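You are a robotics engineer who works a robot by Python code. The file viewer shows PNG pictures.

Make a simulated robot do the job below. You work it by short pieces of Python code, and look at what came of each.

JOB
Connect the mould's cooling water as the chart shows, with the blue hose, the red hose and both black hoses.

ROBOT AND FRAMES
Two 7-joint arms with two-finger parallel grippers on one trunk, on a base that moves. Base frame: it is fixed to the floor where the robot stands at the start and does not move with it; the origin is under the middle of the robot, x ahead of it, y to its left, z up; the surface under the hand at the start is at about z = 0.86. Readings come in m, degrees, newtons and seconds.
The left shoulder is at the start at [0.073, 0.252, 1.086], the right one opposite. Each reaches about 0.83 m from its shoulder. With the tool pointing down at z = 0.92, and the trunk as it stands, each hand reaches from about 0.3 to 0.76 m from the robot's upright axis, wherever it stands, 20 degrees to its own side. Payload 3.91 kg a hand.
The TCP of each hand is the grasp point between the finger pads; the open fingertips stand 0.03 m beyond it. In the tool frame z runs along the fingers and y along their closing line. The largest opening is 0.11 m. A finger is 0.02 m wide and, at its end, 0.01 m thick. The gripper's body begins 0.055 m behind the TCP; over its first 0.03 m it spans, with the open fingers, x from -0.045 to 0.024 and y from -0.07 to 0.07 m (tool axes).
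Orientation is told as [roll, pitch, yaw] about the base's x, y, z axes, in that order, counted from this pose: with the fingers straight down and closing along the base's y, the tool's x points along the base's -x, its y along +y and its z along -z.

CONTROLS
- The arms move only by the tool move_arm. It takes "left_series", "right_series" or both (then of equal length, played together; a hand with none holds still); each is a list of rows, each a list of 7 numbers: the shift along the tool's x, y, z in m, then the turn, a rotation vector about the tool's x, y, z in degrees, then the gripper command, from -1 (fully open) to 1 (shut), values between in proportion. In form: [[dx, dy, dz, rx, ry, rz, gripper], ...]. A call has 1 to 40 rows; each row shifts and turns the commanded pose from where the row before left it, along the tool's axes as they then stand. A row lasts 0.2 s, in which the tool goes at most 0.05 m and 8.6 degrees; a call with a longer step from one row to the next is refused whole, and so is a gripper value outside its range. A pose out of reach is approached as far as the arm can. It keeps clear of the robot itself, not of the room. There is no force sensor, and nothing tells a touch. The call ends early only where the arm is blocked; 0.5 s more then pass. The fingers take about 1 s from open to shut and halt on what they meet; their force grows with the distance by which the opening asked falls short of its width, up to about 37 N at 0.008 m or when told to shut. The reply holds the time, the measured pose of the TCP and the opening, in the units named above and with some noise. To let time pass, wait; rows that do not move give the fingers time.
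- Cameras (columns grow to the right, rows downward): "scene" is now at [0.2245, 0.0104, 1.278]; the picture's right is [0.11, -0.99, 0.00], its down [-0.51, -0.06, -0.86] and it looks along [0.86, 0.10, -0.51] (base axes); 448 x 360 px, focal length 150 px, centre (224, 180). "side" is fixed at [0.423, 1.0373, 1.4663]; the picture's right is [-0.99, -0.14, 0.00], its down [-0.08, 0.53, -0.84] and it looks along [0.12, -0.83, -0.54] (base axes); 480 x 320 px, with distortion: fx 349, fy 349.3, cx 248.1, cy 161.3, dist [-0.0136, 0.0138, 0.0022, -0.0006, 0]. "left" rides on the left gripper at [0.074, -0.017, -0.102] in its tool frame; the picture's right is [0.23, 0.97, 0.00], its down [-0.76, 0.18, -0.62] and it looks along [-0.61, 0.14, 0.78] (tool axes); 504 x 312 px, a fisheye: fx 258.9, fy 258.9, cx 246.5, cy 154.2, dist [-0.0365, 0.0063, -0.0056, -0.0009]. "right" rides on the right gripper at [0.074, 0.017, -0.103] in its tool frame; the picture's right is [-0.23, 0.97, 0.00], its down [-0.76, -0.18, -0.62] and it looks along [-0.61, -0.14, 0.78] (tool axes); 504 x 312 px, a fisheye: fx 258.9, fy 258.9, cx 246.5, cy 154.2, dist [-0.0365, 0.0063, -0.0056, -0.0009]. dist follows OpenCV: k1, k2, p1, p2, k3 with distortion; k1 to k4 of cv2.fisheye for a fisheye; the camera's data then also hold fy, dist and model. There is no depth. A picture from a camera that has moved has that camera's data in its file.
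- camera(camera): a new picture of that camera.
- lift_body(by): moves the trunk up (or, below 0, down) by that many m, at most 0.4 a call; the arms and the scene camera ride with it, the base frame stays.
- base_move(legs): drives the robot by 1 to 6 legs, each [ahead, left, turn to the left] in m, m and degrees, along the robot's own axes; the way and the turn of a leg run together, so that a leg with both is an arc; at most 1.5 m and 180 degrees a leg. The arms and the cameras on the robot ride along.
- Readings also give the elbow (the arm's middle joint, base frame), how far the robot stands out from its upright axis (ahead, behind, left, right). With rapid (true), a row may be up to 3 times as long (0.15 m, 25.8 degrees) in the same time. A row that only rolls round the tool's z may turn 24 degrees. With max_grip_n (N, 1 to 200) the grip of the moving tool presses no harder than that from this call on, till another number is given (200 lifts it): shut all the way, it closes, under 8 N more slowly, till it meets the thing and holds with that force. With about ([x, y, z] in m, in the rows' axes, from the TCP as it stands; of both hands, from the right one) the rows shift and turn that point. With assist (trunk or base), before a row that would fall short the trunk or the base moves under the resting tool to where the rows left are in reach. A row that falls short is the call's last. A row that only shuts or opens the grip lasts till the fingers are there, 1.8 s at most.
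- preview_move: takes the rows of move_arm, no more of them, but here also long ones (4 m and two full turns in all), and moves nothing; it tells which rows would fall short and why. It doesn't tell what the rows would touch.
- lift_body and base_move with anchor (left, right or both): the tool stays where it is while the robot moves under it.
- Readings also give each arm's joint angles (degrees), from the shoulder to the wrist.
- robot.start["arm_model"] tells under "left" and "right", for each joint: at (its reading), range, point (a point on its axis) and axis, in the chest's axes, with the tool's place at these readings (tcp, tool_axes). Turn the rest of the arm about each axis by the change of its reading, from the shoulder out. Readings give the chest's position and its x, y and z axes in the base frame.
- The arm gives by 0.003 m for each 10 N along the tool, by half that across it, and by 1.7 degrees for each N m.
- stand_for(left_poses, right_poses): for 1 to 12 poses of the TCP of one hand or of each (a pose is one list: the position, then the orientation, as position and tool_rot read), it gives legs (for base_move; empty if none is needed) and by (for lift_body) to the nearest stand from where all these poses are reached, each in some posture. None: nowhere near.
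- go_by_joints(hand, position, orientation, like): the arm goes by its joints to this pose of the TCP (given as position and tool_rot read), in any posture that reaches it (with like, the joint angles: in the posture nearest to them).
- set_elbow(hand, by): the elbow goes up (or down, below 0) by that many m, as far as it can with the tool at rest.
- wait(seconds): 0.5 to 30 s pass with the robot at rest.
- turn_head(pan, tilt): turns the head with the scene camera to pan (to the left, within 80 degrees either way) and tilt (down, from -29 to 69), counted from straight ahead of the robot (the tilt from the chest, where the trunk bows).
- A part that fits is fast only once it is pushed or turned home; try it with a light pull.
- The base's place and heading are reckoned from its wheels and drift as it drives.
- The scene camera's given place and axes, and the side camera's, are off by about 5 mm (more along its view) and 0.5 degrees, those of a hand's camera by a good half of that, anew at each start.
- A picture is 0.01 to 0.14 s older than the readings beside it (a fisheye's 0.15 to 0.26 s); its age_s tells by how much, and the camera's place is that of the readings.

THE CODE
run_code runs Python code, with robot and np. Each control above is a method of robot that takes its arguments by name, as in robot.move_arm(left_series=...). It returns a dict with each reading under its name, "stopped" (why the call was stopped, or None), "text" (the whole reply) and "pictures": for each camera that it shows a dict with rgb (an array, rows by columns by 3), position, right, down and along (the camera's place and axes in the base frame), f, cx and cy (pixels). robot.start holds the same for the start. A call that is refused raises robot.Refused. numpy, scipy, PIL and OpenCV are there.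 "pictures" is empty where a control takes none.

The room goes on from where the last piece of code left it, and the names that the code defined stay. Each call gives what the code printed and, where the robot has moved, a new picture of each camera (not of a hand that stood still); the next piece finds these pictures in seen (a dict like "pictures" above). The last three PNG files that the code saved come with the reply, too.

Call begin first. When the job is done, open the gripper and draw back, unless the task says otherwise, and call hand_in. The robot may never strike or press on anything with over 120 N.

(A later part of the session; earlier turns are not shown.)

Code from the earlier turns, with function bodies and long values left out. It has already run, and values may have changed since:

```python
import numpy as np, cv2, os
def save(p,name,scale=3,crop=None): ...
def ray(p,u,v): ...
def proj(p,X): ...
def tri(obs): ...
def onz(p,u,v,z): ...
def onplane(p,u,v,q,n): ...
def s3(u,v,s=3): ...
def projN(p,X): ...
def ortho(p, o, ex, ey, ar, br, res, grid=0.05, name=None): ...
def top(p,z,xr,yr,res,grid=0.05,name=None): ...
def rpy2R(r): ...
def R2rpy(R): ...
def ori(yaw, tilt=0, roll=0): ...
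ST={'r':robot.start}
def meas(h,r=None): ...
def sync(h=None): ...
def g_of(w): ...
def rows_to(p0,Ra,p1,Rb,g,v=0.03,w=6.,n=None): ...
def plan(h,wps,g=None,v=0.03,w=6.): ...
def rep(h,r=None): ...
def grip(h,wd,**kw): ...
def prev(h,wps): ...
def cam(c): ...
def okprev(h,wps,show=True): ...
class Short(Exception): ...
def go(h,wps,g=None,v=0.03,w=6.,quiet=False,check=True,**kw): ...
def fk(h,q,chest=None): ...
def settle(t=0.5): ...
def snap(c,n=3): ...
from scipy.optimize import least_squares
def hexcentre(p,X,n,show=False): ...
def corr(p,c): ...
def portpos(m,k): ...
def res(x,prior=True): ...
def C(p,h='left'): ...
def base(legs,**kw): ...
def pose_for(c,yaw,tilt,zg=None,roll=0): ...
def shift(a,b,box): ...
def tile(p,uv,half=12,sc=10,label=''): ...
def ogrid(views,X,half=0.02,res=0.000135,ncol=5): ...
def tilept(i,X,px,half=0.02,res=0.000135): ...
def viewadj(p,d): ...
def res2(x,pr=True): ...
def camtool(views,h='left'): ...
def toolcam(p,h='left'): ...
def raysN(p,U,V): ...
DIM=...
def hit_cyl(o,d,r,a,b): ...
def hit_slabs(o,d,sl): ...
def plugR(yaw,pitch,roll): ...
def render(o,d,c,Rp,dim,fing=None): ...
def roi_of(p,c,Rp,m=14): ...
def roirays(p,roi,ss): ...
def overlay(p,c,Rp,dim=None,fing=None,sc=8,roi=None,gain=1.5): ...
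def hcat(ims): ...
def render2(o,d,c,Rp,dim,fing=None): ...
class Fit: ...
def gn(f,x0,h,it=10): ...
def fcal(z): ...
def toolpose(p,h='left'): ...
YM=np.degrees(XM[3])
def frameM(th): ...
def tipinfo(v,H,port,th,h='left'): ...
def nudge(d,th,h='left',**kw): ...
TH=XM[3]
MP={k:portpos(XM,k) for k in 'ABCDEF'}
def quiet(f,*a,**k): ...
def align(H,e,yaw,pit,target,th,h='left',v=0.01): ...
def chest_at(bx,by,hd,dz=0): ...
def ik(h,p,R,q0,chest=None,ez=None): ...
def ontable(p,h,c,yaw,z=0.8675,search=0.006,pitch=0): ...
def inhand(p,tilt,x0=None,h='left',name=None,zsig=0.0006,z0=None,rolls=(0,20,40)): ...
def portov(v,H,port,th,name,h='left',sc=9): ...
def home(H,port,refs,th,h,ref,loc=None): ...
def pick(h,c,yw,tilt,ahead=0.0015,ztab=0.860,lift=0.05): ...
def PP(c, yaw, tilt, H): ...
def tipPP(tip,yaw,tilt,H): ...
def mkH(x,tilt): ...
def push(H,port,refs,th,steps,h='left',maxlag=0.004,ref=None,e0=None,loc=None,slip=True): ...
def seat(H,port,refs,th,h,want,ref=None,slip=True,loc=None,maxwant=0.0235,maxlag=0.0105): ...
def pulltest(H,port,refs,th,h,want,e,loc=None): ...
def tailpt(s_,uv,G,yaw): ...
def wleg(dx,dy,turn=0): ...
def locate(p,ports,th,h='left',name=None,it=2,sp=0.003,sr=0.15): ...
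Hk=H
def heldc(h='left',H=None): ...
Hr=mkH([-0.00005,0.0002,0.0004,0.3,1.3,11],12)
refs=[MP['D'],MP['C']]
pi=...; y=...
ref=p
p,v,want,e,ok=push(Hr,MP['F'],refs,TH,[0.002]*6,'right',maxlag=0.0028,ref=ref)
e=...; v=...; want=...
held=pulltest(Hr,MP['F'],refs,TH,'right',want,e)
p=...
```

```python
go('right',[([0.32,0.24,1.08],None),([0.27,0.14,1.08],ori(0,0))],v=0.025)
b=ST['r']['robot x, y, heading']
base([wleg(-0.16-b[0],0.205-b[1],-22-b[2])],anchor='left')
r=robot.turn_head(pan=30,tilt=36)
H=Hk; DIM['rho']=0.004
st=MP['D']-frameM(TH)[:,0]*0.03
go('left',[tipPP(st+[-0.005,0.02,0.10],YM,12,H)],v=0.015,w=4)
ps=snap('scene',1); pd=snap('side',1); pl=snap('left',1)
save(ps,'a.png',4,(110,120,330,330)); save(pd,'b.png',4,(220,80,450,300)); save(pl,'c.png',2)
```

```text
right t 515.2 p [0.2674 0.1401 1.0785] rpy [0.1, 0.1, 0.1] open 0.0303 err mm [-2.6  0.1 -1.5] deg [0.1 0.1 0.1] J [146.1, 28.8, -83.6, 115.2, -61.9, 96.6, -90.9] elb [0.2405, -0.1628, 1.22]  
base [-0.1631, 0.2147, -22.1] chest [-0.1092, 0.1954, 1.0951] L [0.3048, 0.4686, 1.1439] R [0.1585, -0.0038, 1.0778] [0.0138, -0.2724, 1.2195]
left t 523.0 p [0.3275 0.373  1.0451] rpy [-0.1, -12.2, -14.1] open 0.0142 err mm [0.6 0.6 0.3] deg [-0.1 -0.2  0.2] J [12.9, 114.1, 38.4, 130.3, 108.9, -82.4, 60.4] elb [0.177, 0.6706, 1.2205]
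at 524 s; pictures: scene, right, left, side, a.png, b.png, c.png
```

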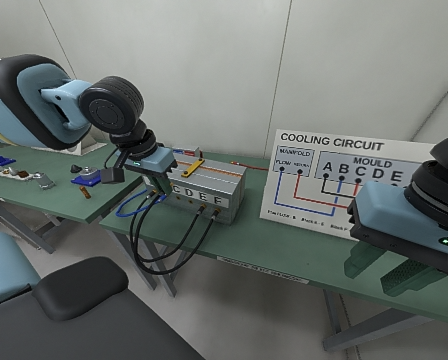

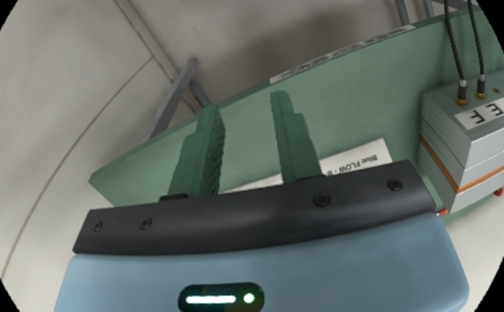

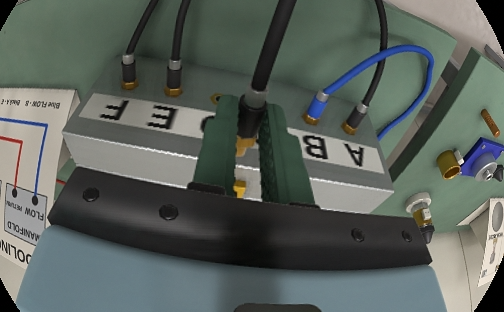

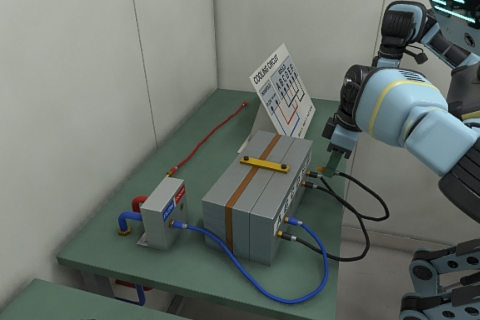

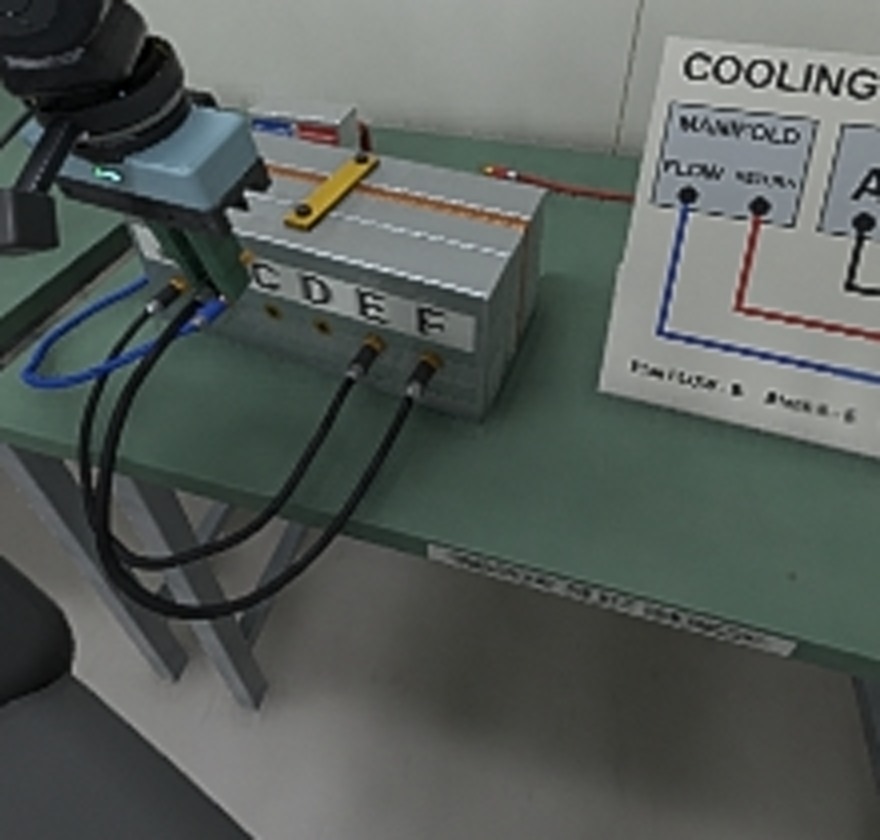

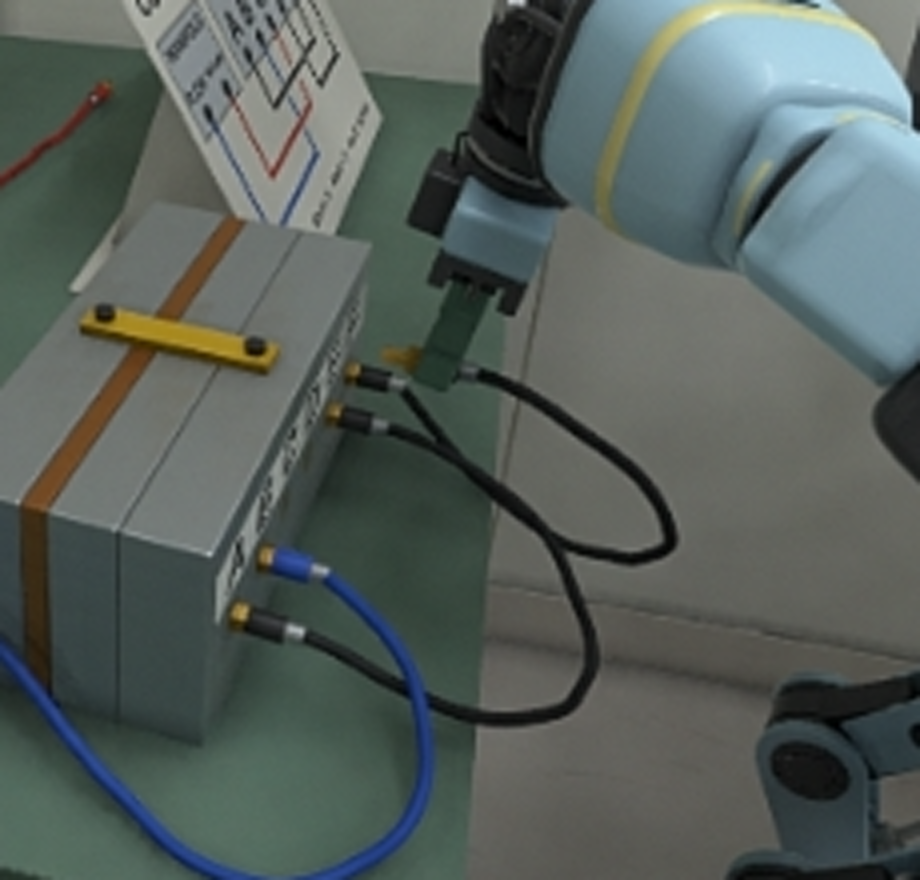

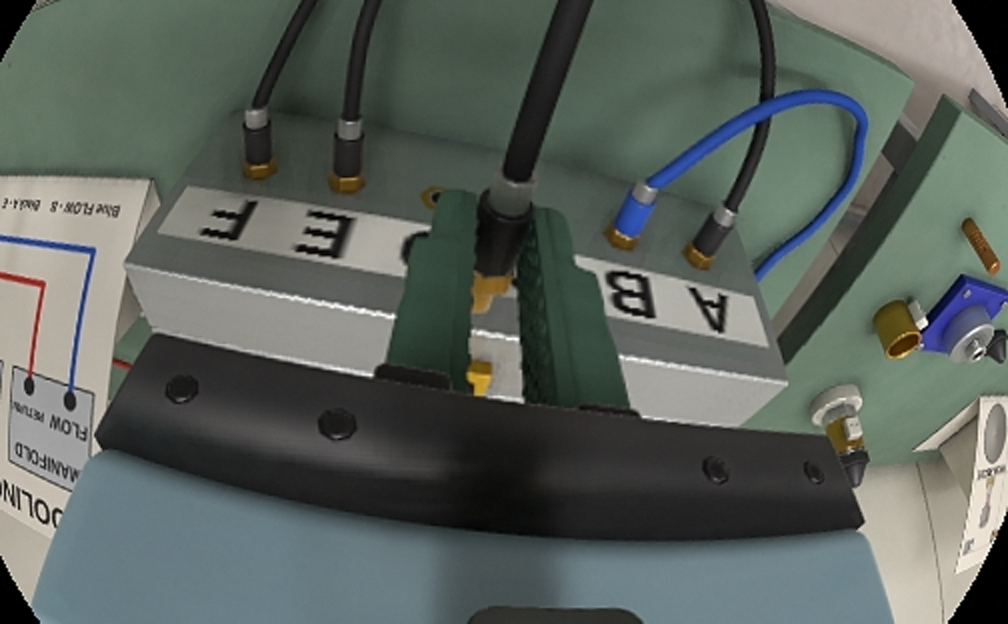

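```python
st=MP['D']-frameM(TH)[:,0]*0.016
go('left',[tipPP(st+[-0.004,0.002,0.03],YM,12,H),tipPP(st,YM,12,H)],v=0.012)
p=snap('left'); save(p,'b.png',2)
H2=inhand(p,12,H['x'],h='left',z0=H['z0'])
refs=[MP['C']]
v=locate(p,refs,TH,'left',name='c.png')
e,y,pi=tipinfo(v,H2,MP['D'],TH,'left'); tipinfo(v,H,MP['D'],TH,'left')
portov(v,H2,MP['D'],TH,'a.png','left')
```

```text
left t 526.8 p [0.3456 0.3493 0.9427] rpy [-0.1, -12.3, -14.1] open 0.0142 err mm [ 0.2  0.3 -2.1] deg [-0.2 -0.3  0.2] J [-2.9, 118.6, 33.7, 132.3, 93.9, -66.9, 68.0] elb [0.2132, 0.6434, 1.2212]  
inhand mm [-2.76 -0.24  0.14] yaw,pitch,roll [ 0.  -0.6  7. ] cost 1410 tip px [237.3242 151.6344]
  loc shift mm [-12.59 -23.41  -3.56] deg [-0.11  0.19 -0.15] res px [-0.05 -0.07] areas [291]
  tip in/left/up mm [-24.11 -25.04  -4.22] yaw 0.1 pitch -0.7
  tip in/left/up mm [-24.18 -24.84  -4.03] yaw 0.3 pitch -0.3
at 527 s; pictures: scene, left, side, b.png, c.png, a.png
```

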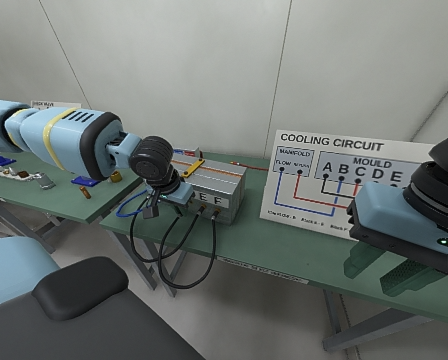

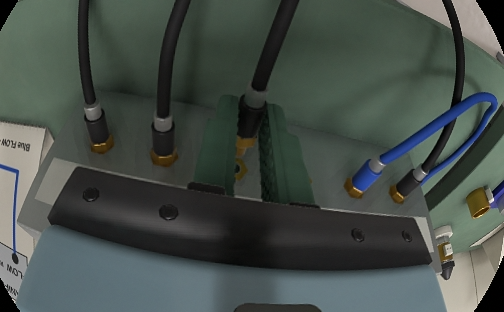

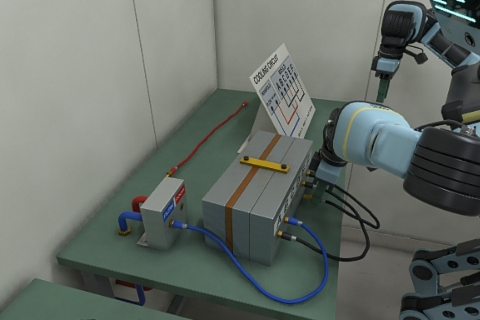

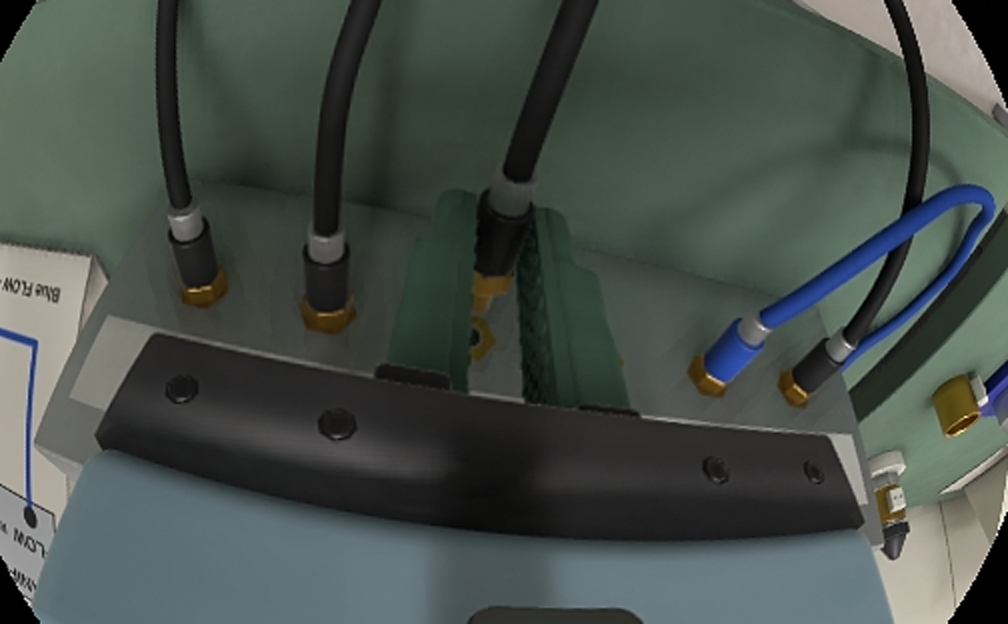

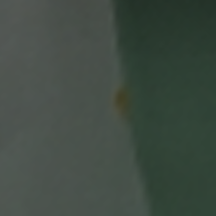

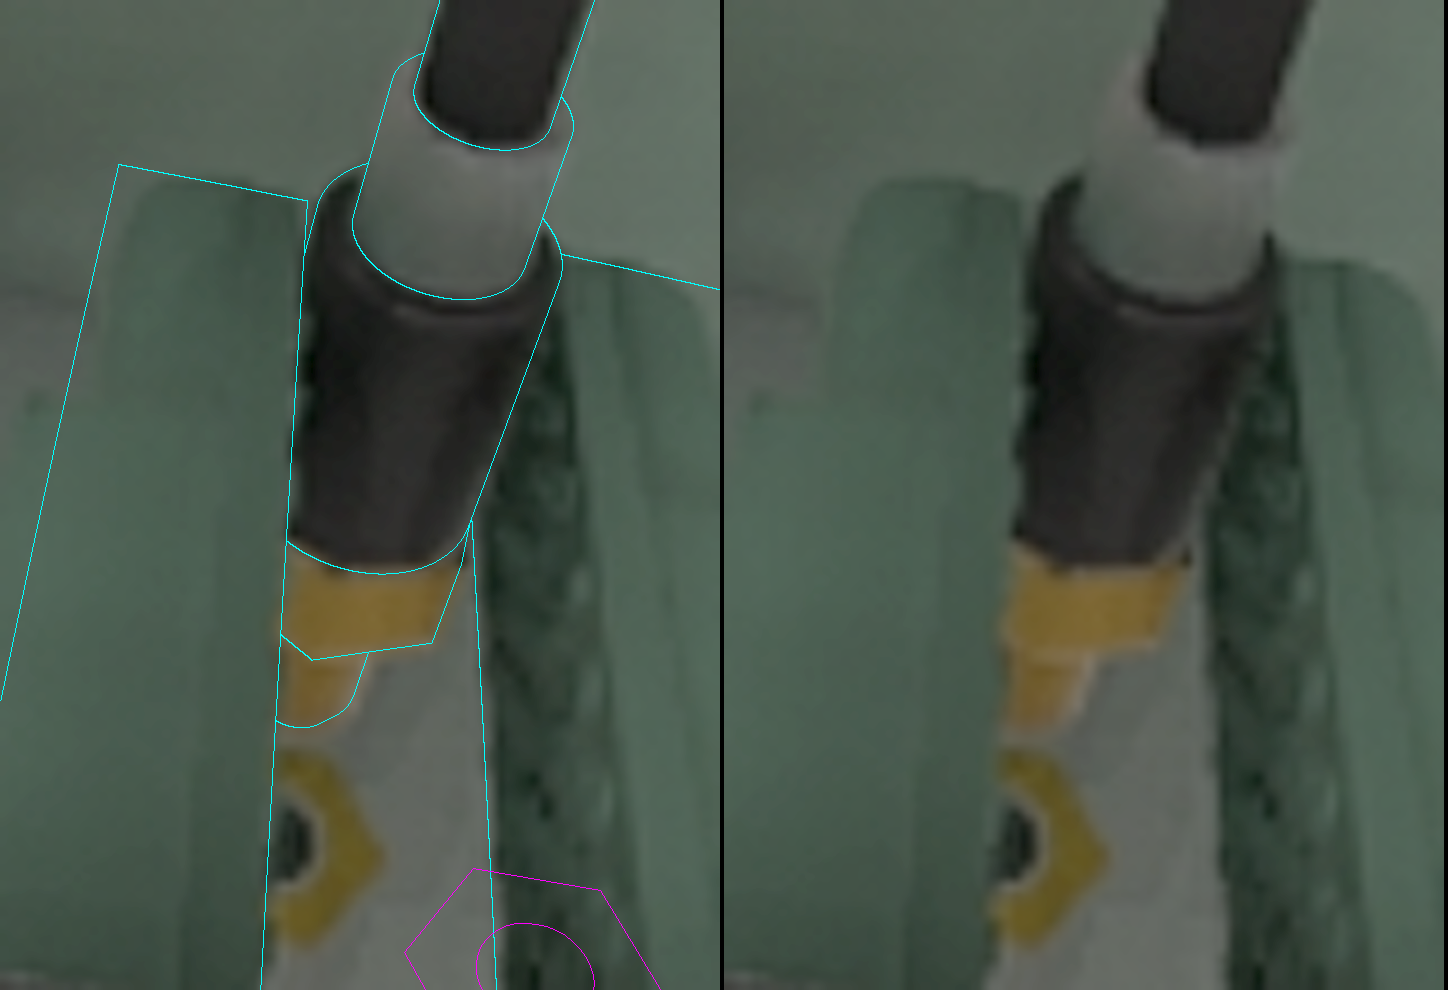

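```python
H=dict(H2,z0=H['z0']); Hk=H
nudge([0,-0.0075,0],TH,'left',v=0.008)
p=snap('left'); save(p,'b.png',2)
v=C(p,'left'); e,y,pi=tipinfo(v,H,MP['D'],TH,'left'); portov(v,H,MP['D'],TH,'a.png','left')
```

```text
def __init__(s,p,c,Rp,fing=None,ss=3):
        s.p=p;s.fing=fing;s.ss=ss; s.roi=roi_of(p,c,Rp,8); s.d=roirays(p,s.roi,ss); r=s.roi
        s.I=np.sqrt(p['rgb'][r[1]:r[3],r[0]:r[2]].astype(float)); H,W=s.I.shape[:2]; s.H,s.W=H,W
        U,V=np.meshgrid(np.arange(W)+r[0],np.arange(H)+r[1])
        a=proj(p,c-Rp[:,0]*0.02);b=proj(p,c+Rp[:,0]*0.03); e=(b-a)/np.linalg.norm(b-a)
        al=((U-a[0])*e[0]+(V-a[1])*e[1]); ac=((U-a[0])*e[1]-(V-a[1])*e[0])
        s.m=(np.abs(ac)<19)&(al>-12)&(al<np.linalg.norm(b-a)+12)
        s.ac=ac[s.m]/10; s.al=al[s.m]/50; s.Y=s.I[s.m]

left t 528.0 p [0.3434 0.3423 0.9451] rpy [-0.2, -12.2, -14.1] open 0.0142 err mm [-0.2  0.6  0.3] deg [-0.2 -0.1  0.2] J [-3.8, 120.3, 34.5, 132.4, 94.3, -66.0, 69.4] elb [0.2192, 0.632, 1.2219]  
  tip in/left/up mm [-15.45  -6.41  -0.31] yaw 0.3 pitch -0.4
at 529 s; pictures: scene, left, side, b.png, a.png
```

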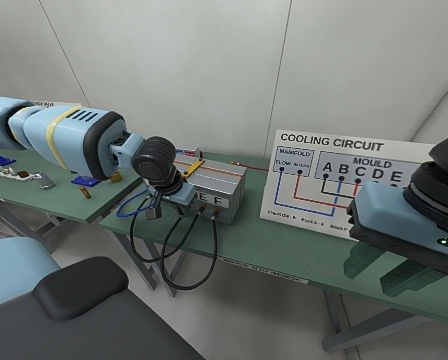

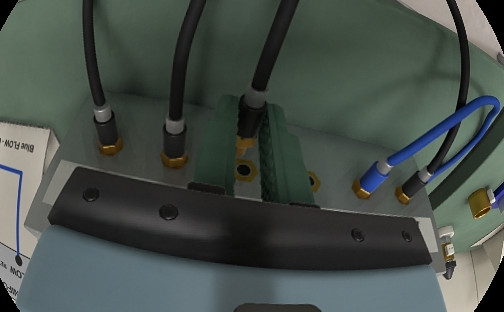

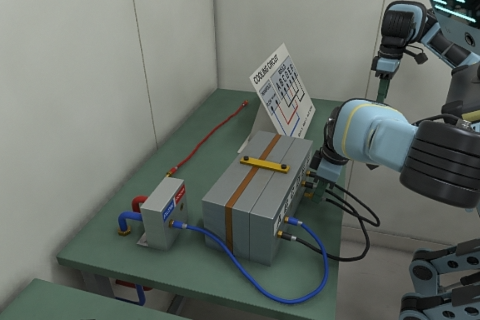

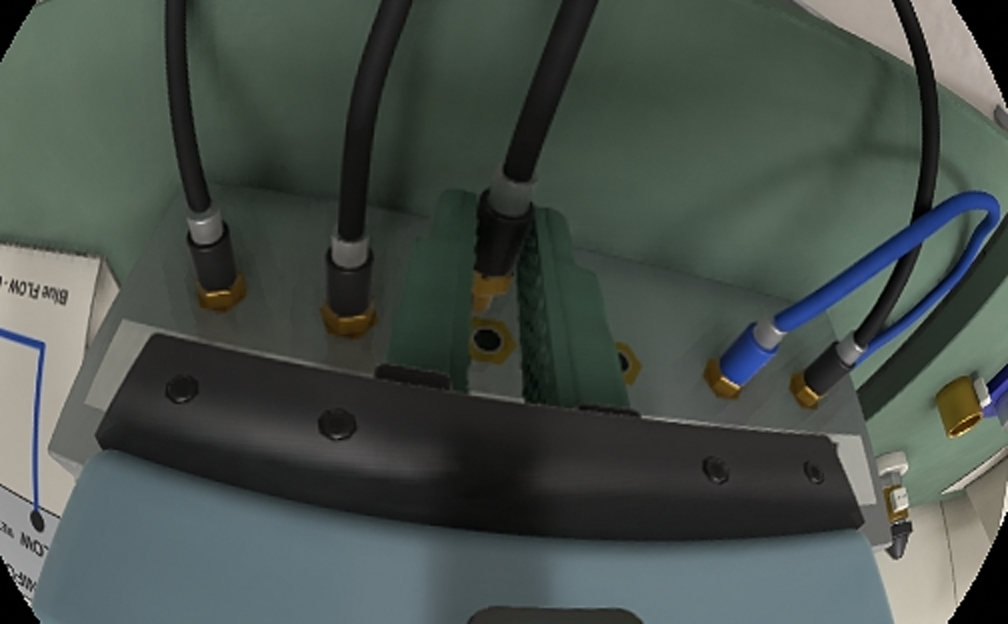

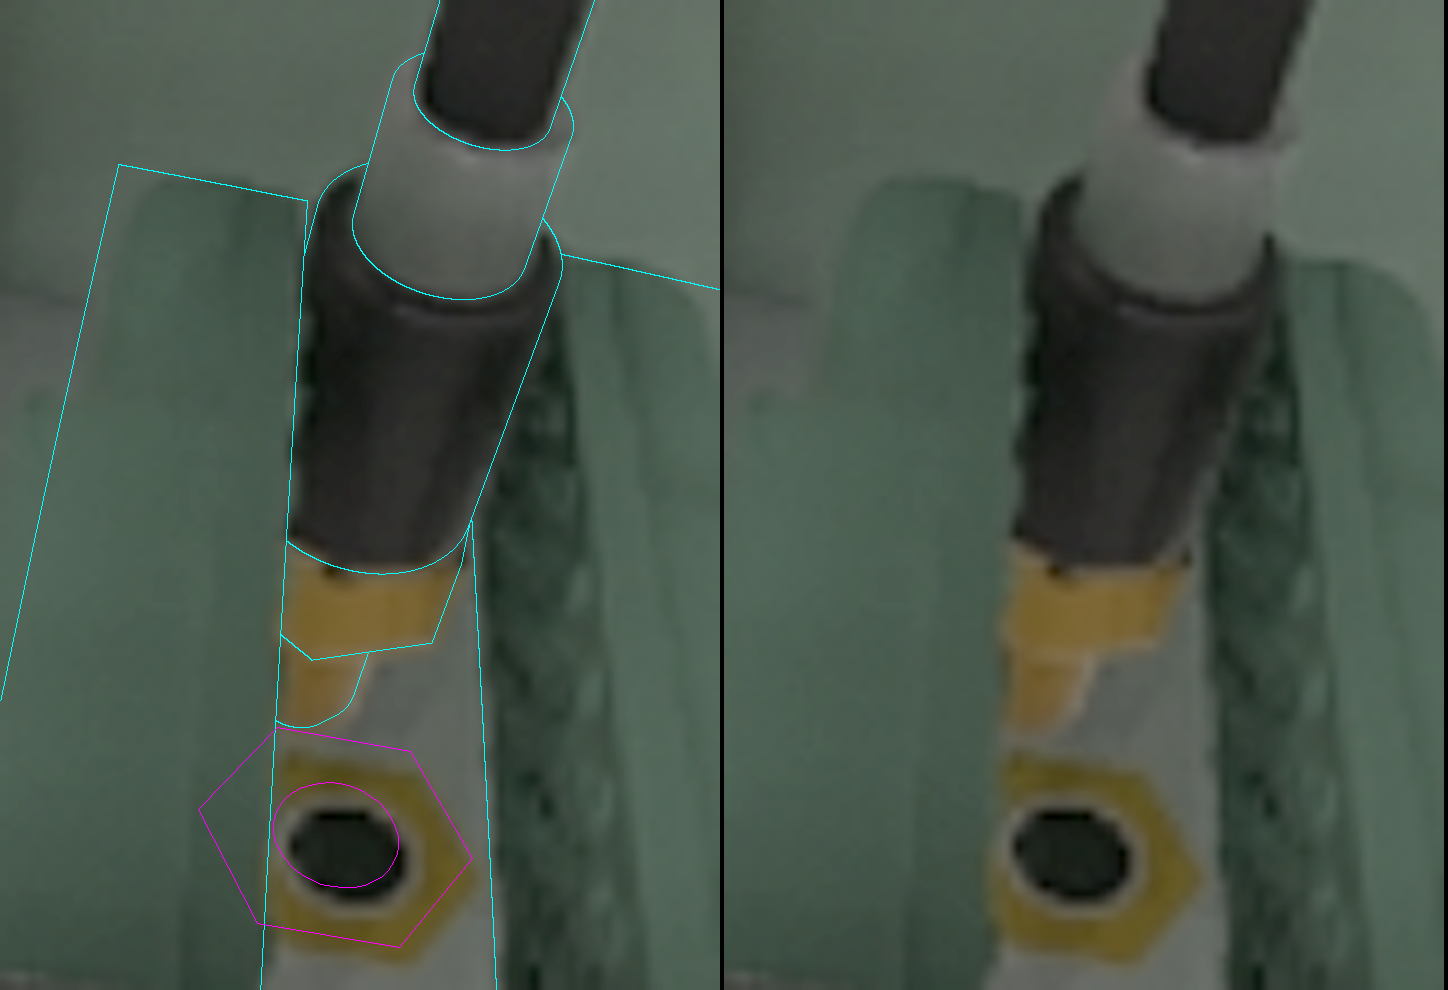

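```python
def fitview(q,obs,sp=0.003,sr=0.15,d0=None,sig=0.15):
    f=lambda d:np.r_[np.concatenate([(proj(viewadj(q,d),X)-uv)/sig for X,uv in obs]),d[:3]/np.array([sp,sp,0.001]),d[3:]/np.radians([0.12,0.12,sr])]
    s=least_squares(f,np.zeros(6) if d0 is None else d0,x_scale=0.001); return s.x,s.fun[:2*len(obs)]*sig
def mktrack(v0,anchors,half=0.011,normal=None):
    res=0.00025; T=[]
    for X in anchors:
        n=X-v0['position'] if normal is None else np.array(normal,float); n=n/np.linalg.norm(n); ex=np.cross(n,[0,0,1.]); ex/=np.linalg.norm(ex); ey=np.cross(n,ex)
        T.append((X,ex,ey,ortho(v0,X,ex,ey,(-half,half),(-half,half),res,0).astype(np.float32)))
    def loc(p,refs,th,h):
        q=C(p,h); d=np.zeros(6); m=0.007
        for k in range(2):
            v=viewadj(q,d); obs=[]; sc=[]
            for X,ex,ey,t in T:
                im=ortho(v,X,ex,ey,(-half-m,half+m),(-half-m,half+m),res,0).astype(np.float32)
                r=cv2.matchTemplate(im,t,cv2.TM_CCOEFF_NORMED); _,mx,_,(x,y)=cv2.minMaxLoc(r[1:-1,1:-1]); x+=1;y+=1
                par=lambda a,b,c:0.5*(a-c)/(a-2*b+c)
                a=(x+par(*r[y,x-1:x+2]))*res-m; b=(y+par(*r[y-1:y+2,x]))*res-m; sc.append(round(mx,2))
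                if mx>0.75: obs.append((X,proj(v,X+a*ex+b*ey)))
            d,rs=fitview(q,obs,d0=d,sig=0.25)
        print('  trk shift mm',np.round(d[:3]*1000,2),'res',np.round(rs,2),'score',sc)
        return viewadj(q,d)
    loc.T=T
    return loc
q=C(p,'left'); d,rs=fitview(q,[(MP['D'],np.array([243.17,169.5]))]); print(d*1000)
v0=viewadj(q,d); n=frameM(TH)[:,0]
locD=mktrack(v0,[MP[k]-n*0.005+[0,0,0.004] for k in 'FEB'])
save(np.hstack([t[3] for t in locD.T]).astype(np.uint8),'c.png',3)
v=locD(p,None,TH,'left'); e,y,pi=tipinfo(v,H,MP['D'],TH,'left')
align(H,e,y,pi,[-0.005,0,-0.0008],TH,'left')
p=snap('left'); v=locD(p,None,TH,'left'); e,y,pi=tipinfo(v,H,MP['D'],TH,'left')
if abs(e[1])>0.0004 or abs(e[2]+0.0008)>0.0005:
    align(H,e,0,0,[-0.004,0,-0.0008],TH,'left')
    p=snap('left'); v=locD(p,None,TH,'left'); e,y,pi=tipinfo(v,H,MP['D'],TH,'left')
portov(v,H,MP['D'],TH,'a.png','left')
```

```text
[-2.1306 -0.8364 -0.3158 -0.0279  0.3168 -0.1131]
  trk shift mm [-2.19 -0.83 -0.27] res [-0.01 -0.    0.01 -0.   -0.   -0.01] score [1.0, 1.0, 1.0]
  tip in/left/up mm [-17.4   -7.79  -0.63] yaw 0.3 pitch -0.4
  trk shift mm [-1.26 -2.1   0.93] res [-0.05 -0.02  0.    0.08  0.03 -0.04] score [0.95, 0.95, 0.99]
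  tip in/left/up mm [-5.15  0.33 -1.08] yaw -0.2 pitch -0.4
at 530 s; pictures: scene, left, side, c.png, a.png
```

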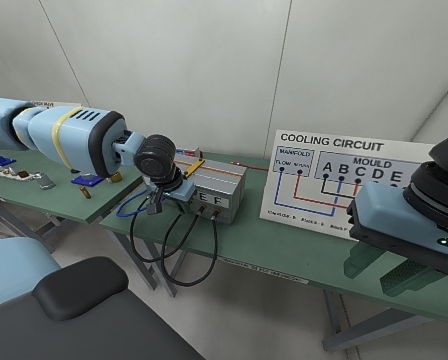

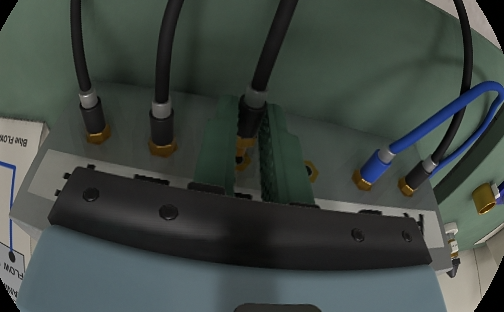

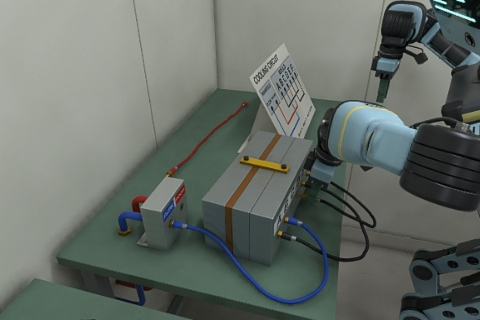

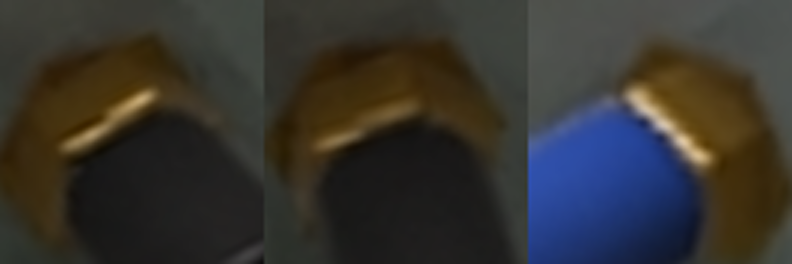

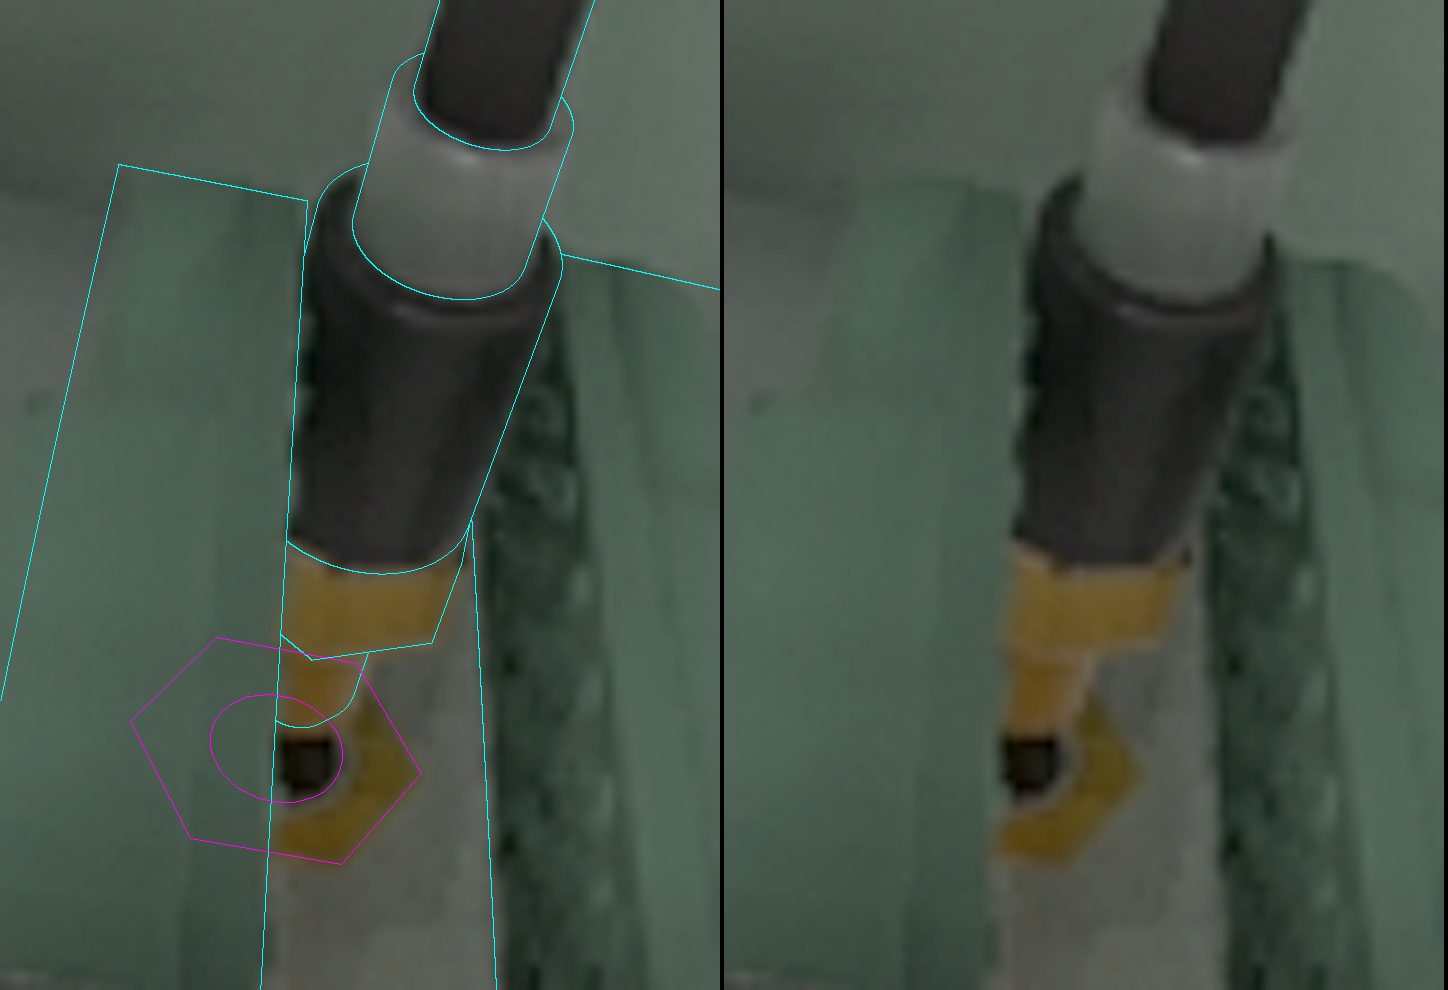

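```python
nudge([0,-0.0002,0.0004],TH,'left',quiet=True)
ref=p
p,v,want,e,ok=push(H,MP['D'],None,TH,[0.002]*6,'left',maxlag=0.0028,ref=ref,loc=locD)
if ok:
    p,v,want,e=seat(H,MP['D'],None,TH,'left',want,ref=ref,loc=locD)
locD(p,None,TH,'left')
portov(v,H,MP['D'],TH,'a.png','left'); save(p,'b.png',2)
```

```text
start [-4.92  0.5  -0.52] -0.1 -0.4
want -2.9 seen [-3.12  1.24 -0.66] yaw -0.1 pit -0.4 slip px [0.   0.01] read err [-0.7  0.7 -0.2] open 0.0142
want -0.9 seen [-0.81  1.11 -0.64] yaw -0.2 pit -0.4 slip px [ 0.01 -0.02] read err [-0.6  1.3 -0.8] open 0.0142
want 1.1 seen [ 1.54  0.96 -0.79] yaw -0.2 pit -0.4 slip px [ 0.01 -0.05] read err [-0.8  2.  -1. ] open 0.0142
want 3.1 seen [ 3.39  0.19 -0.23] yaw -0.3 pit -0.4 slip px [ 0.03 -0.12] read err [ 0.4  0.1 -1. ] open 0.0142
want 5.1 seen [ 4.44  0.03 -0.32] yaw -0.2 pit -0.5 slip px [ 0.03 -0.23] read err [-1.8  0.8  0.4] open 0.0142
want 7.1 seen [ 4.92  0.21 -0.12] yaw -0.2 pit -0.6 slip px [ 0.03 -0.23] read err [-2.9 -0.7  0.5] open 0.0142
want 9.1 seen [ 8.14  0.18 -0.14] yaw -0.2 pit -0.4 slip px [ 0.07 -0.11] read err [-1.8  0.5 -0.5] open 0.0142
want 11.1 seen [ 8.97  0.14 -0.37] yaw -0.2 pit -0.6 slip px [ 0.04 -0.22] read err [-3.3  0.8  0.7] open 0.0142
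want 13.1 seen [ 9.67  0.16 -0.22] yaw -0.1 pit -0.5 slip px [ 0.06 -0.31] read err [-4.3  0.8  0.4] open 0.0142
want 15.1 seen [10.37  0.1  -0.37] yaw -0.2 pit -0.8 slip px [ 0.06 -0.29] read err [-6.   0.6  1.3] open 0.0142
want 16.3 seen [10.91  0.19 -0.22] yaw -0.3 pit -1.0 slip px [ 0.04 -0.27] read err [-6.6  1.4 -0.6] open 0.0142
want 17.5 seen [14.    0.26 -0.11] yaw -0.3 pit -0.8 slip px [ 0.07 -0.22] read err [-4.9 -0.6  0.3] open 0.0142
want 18.7 seen [15.01  0.16 -0.31] yaw -0.2 pit -0.9 slip px [ 0.11 -0.24] read err [-5.1  0.5 -0.4] open 0.0142
want 19.9 seen [15.18  0.19 -0.32] yaw -0.2 pit -0.9 slip px [ 0.12 -0.25] read err [-6.1  0.6 -0.4] open 0.0142
at stop
  trk shift mm [-0.79 -3.03  0.35] res [ 0.05  0.09 -0.08 -0.02  0.05 -0.06] score [0.93, 0.91, 0.98]
at 549 s; pictures: scene, left, side, a.png, b.png
```

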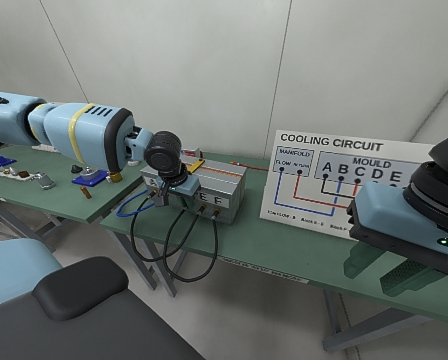

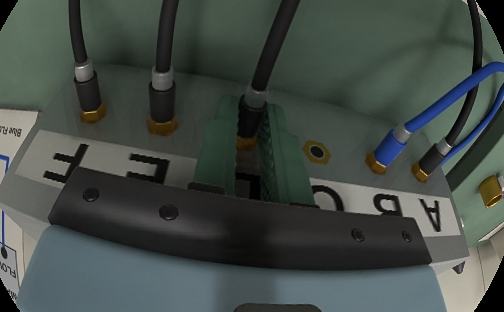

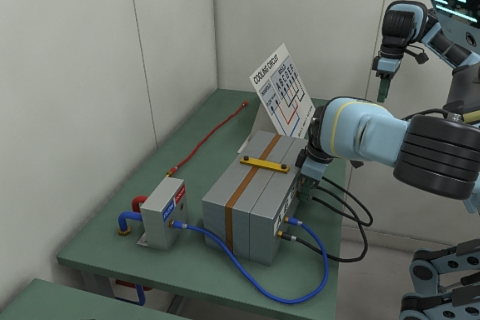

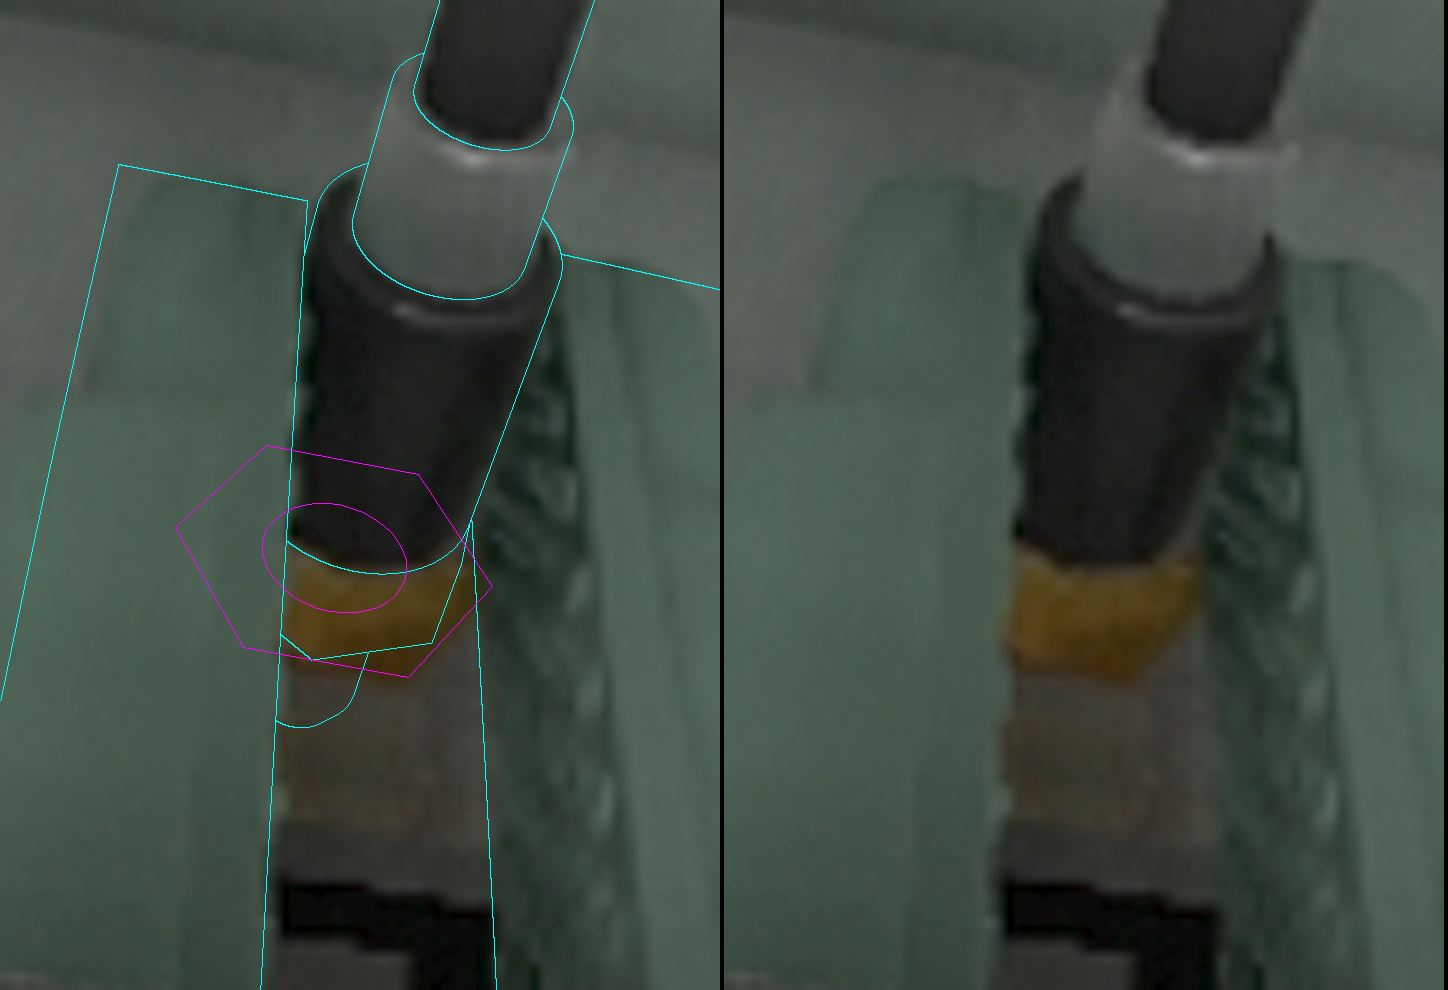

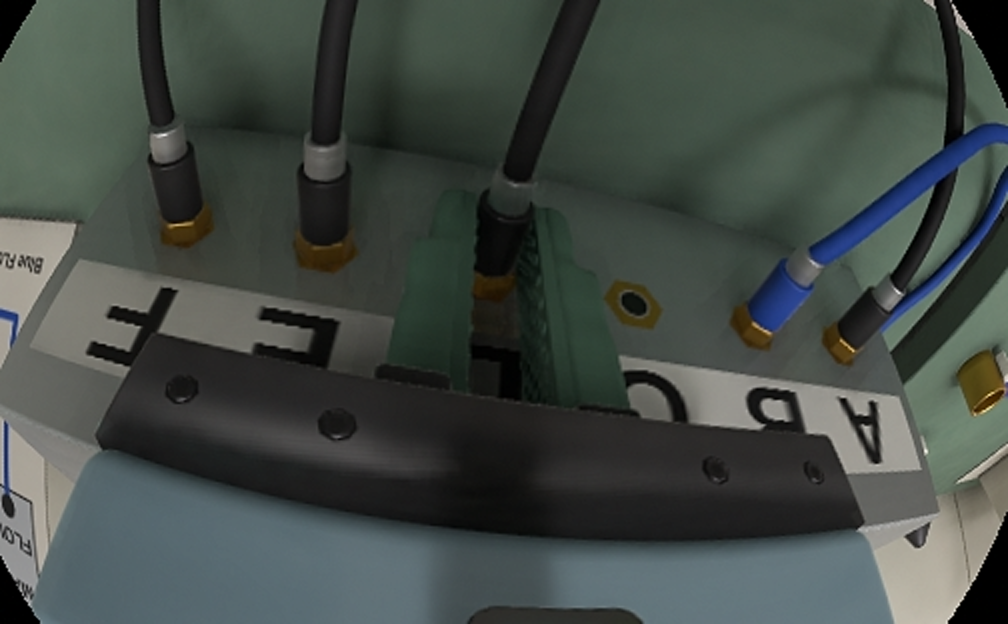

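```python
held=pulltest(H,MP['D'],None,TH,'left',want,e,loc=locD)
if held:
    grip('left',0.03)
    nudge([-0.003,0,0.04],TH,'left',v=0.01,quiet=True)
    nudge([-0.015,0,0.03],TH,'left',v=0.015,quiet=True)
    p=snap('left'); save(p,'b.png',2)
    nudge([0,0,0.06],TH,'left',v=0.02)
    ps=snap('scene',1); pd=snap('side',1)
    save(ps,'a.png',4,(110,120,330,330)); save(pd,'c.png',4,(220,80,450,300))
```

```text
start [15.19  0.17 -0.32] -0.2 -1.0
want 21.1 seen [15.2   0.17 -0.3 ] yaw -0.1 pit -1.0 slip px [ 0.06 -0.06] read err [-7.2  0.5 -0.3] open 0.0142
want 15.2 seen [15.25  0.15 -0.32] yaw -0.0 pit -0.3 slip px [-0.02  0.02] read err [-1.7  0.4 -0.7] open 0.0142
want 13.7 seen [15.38  0.07 -0.45] yaw -0.0 pit -0.2 slip px [-0.04  0.06] read err [-0.2  0.5 -0.8] open 0.0142
want 12.5 seen [15.17  0.11 -0.21] yaw -0.1 pit 0.0 slip px [0.01 0.04] read err [ 0.9  0.5 -0.9] open 0.0142
HELD
left t 554.7 p [0.3772 0.3424 0.9438] rpy [0.1, -12.5, -14.6] open 0.0302 err mm [ 0.6  1.1 -1. ] deg [ 0.1 -0.1  0. ] J [-6.2, 122.1, 34.6, 125.8, 95.4, -64.4, 63.9] elb [0.2292, 0.6212, 1.2232]  
left t 558.6 p [0.3583 0.3448 1.074 ] rpy [0.0, -12.5, -14.6] open 0.0302 err mm [-0.9 -0.9 -0.8] deg [-0.  -0.1 -0. ] J [8.3, 122.7, 42.1, 120.9, 113.0, -80.1, 56.7] elb [0.1907, 0.6372, 1.26]
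at 560 s; pictures: scene, left, side, b.png, a.png, c.png
```

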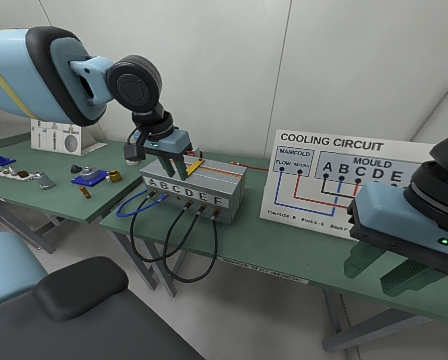

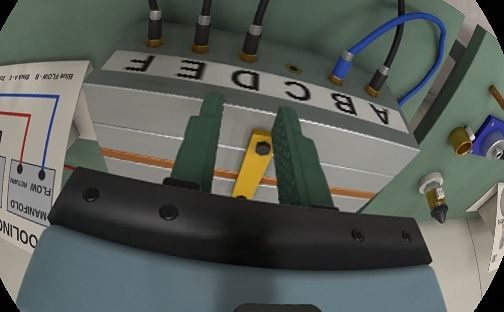

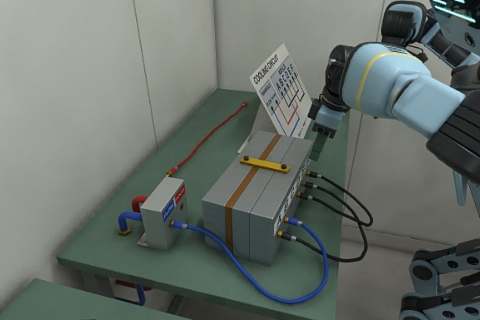

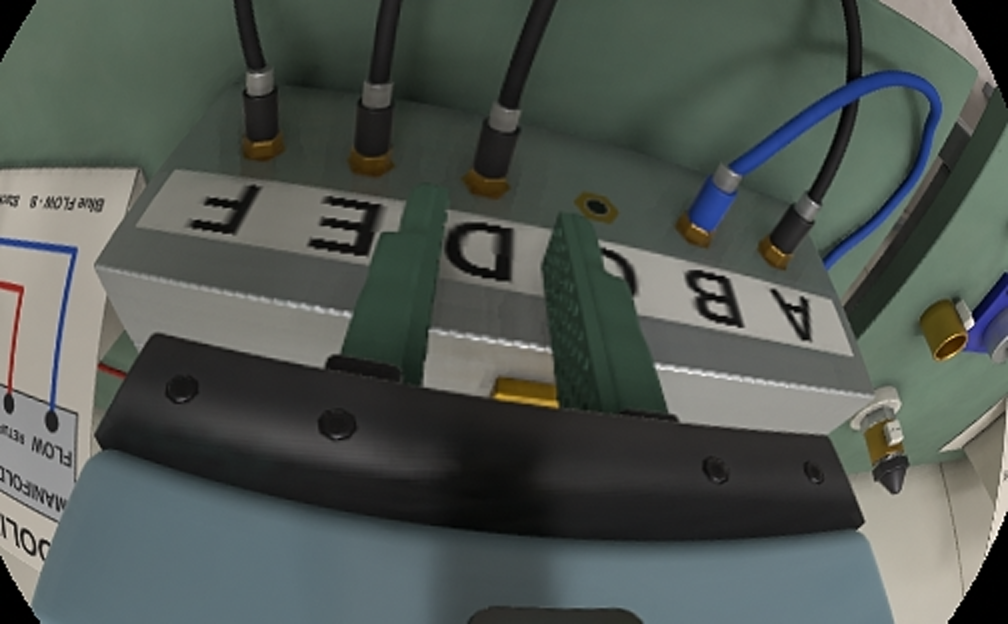

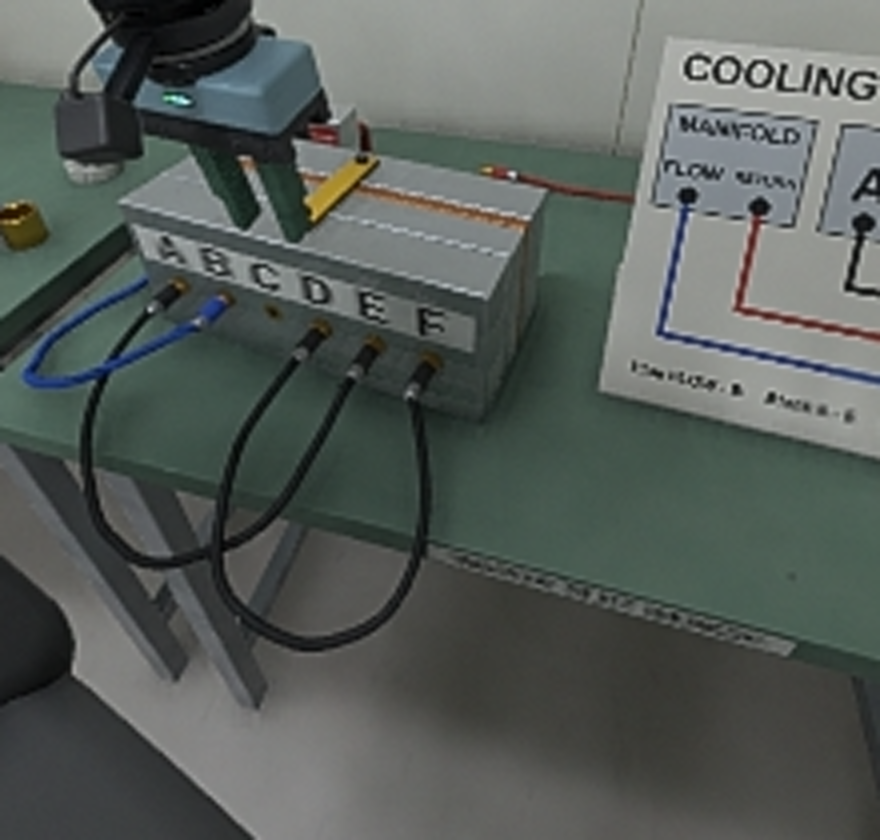

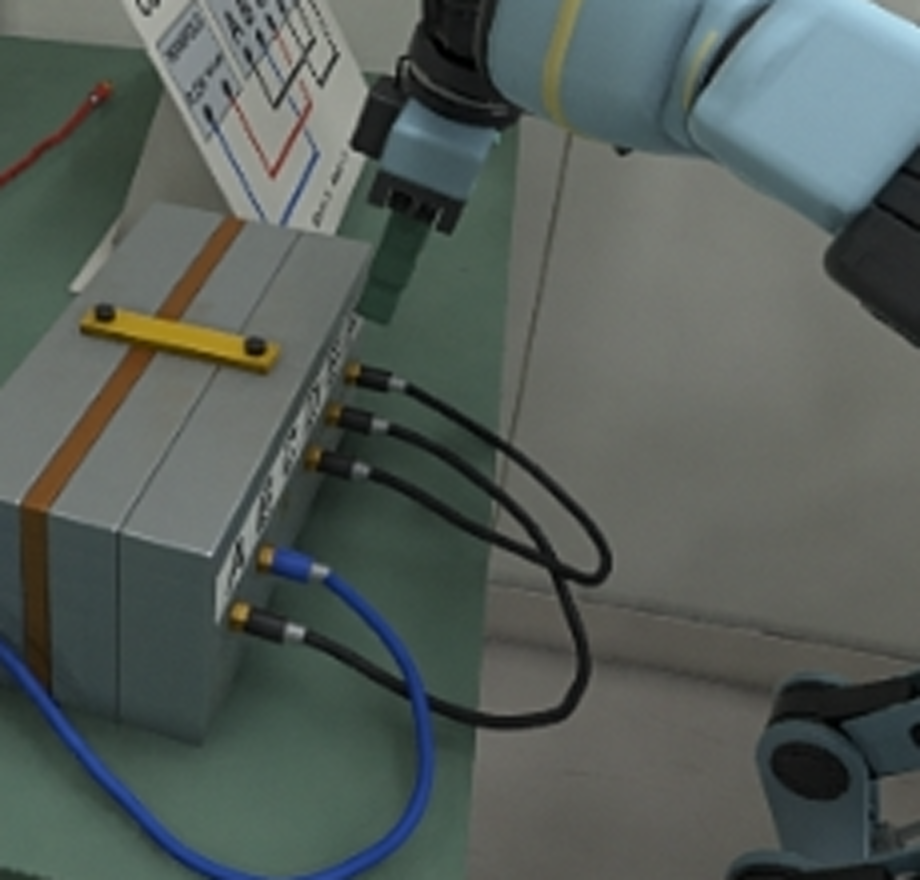

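```python
go('left',[([0.43,0.46,1.10],ori(30,12))],g=g_of(0.04),v=0.025)
b=ST['r']['robot x, y, heading']
base([wleg(0.0-b[0],0.19-b[1],-34-b[2])])
r=robot.turn_head(pan=45,tilt=36)
c=np.array([0.773,0.205,0.8675]); yw=76
print(okprev('left',[pose_for(c+[-0.02,0.04,0.17],60,12),pose_for(c+[0,0,0.06],yw,12),pose_for(c,yw,12)]))
ps=snap('scene',1); pd=snap('side',1)
save(ps,'a.png',2); save(pd,'c.png',2)
```

```text
left t 561.6 p [0.4295 0.4606 1.0977] rpy [-0.2, -12.0, 30.4] open 0.0403 err mm [-0.5  0.6 -2.3] deg [-0.2 -0.1  0.4] J [14.0, 119.3, 31.8, 103.5, 108.5, -92.1, 78.9] elb [0.177, 0.6577, 1.2444]  
base [0.0001, 0.18, -34.1] chest [0.0448, 0.1454, 1.0944] L [0.6265, 0.2917, 1.0989] R [0.2646, -0.1041, 1.0794] [0.0706, -0.3372, 1.217]
True
at 566 s; pictures: scene, right, left, side, a.png, c.png
```

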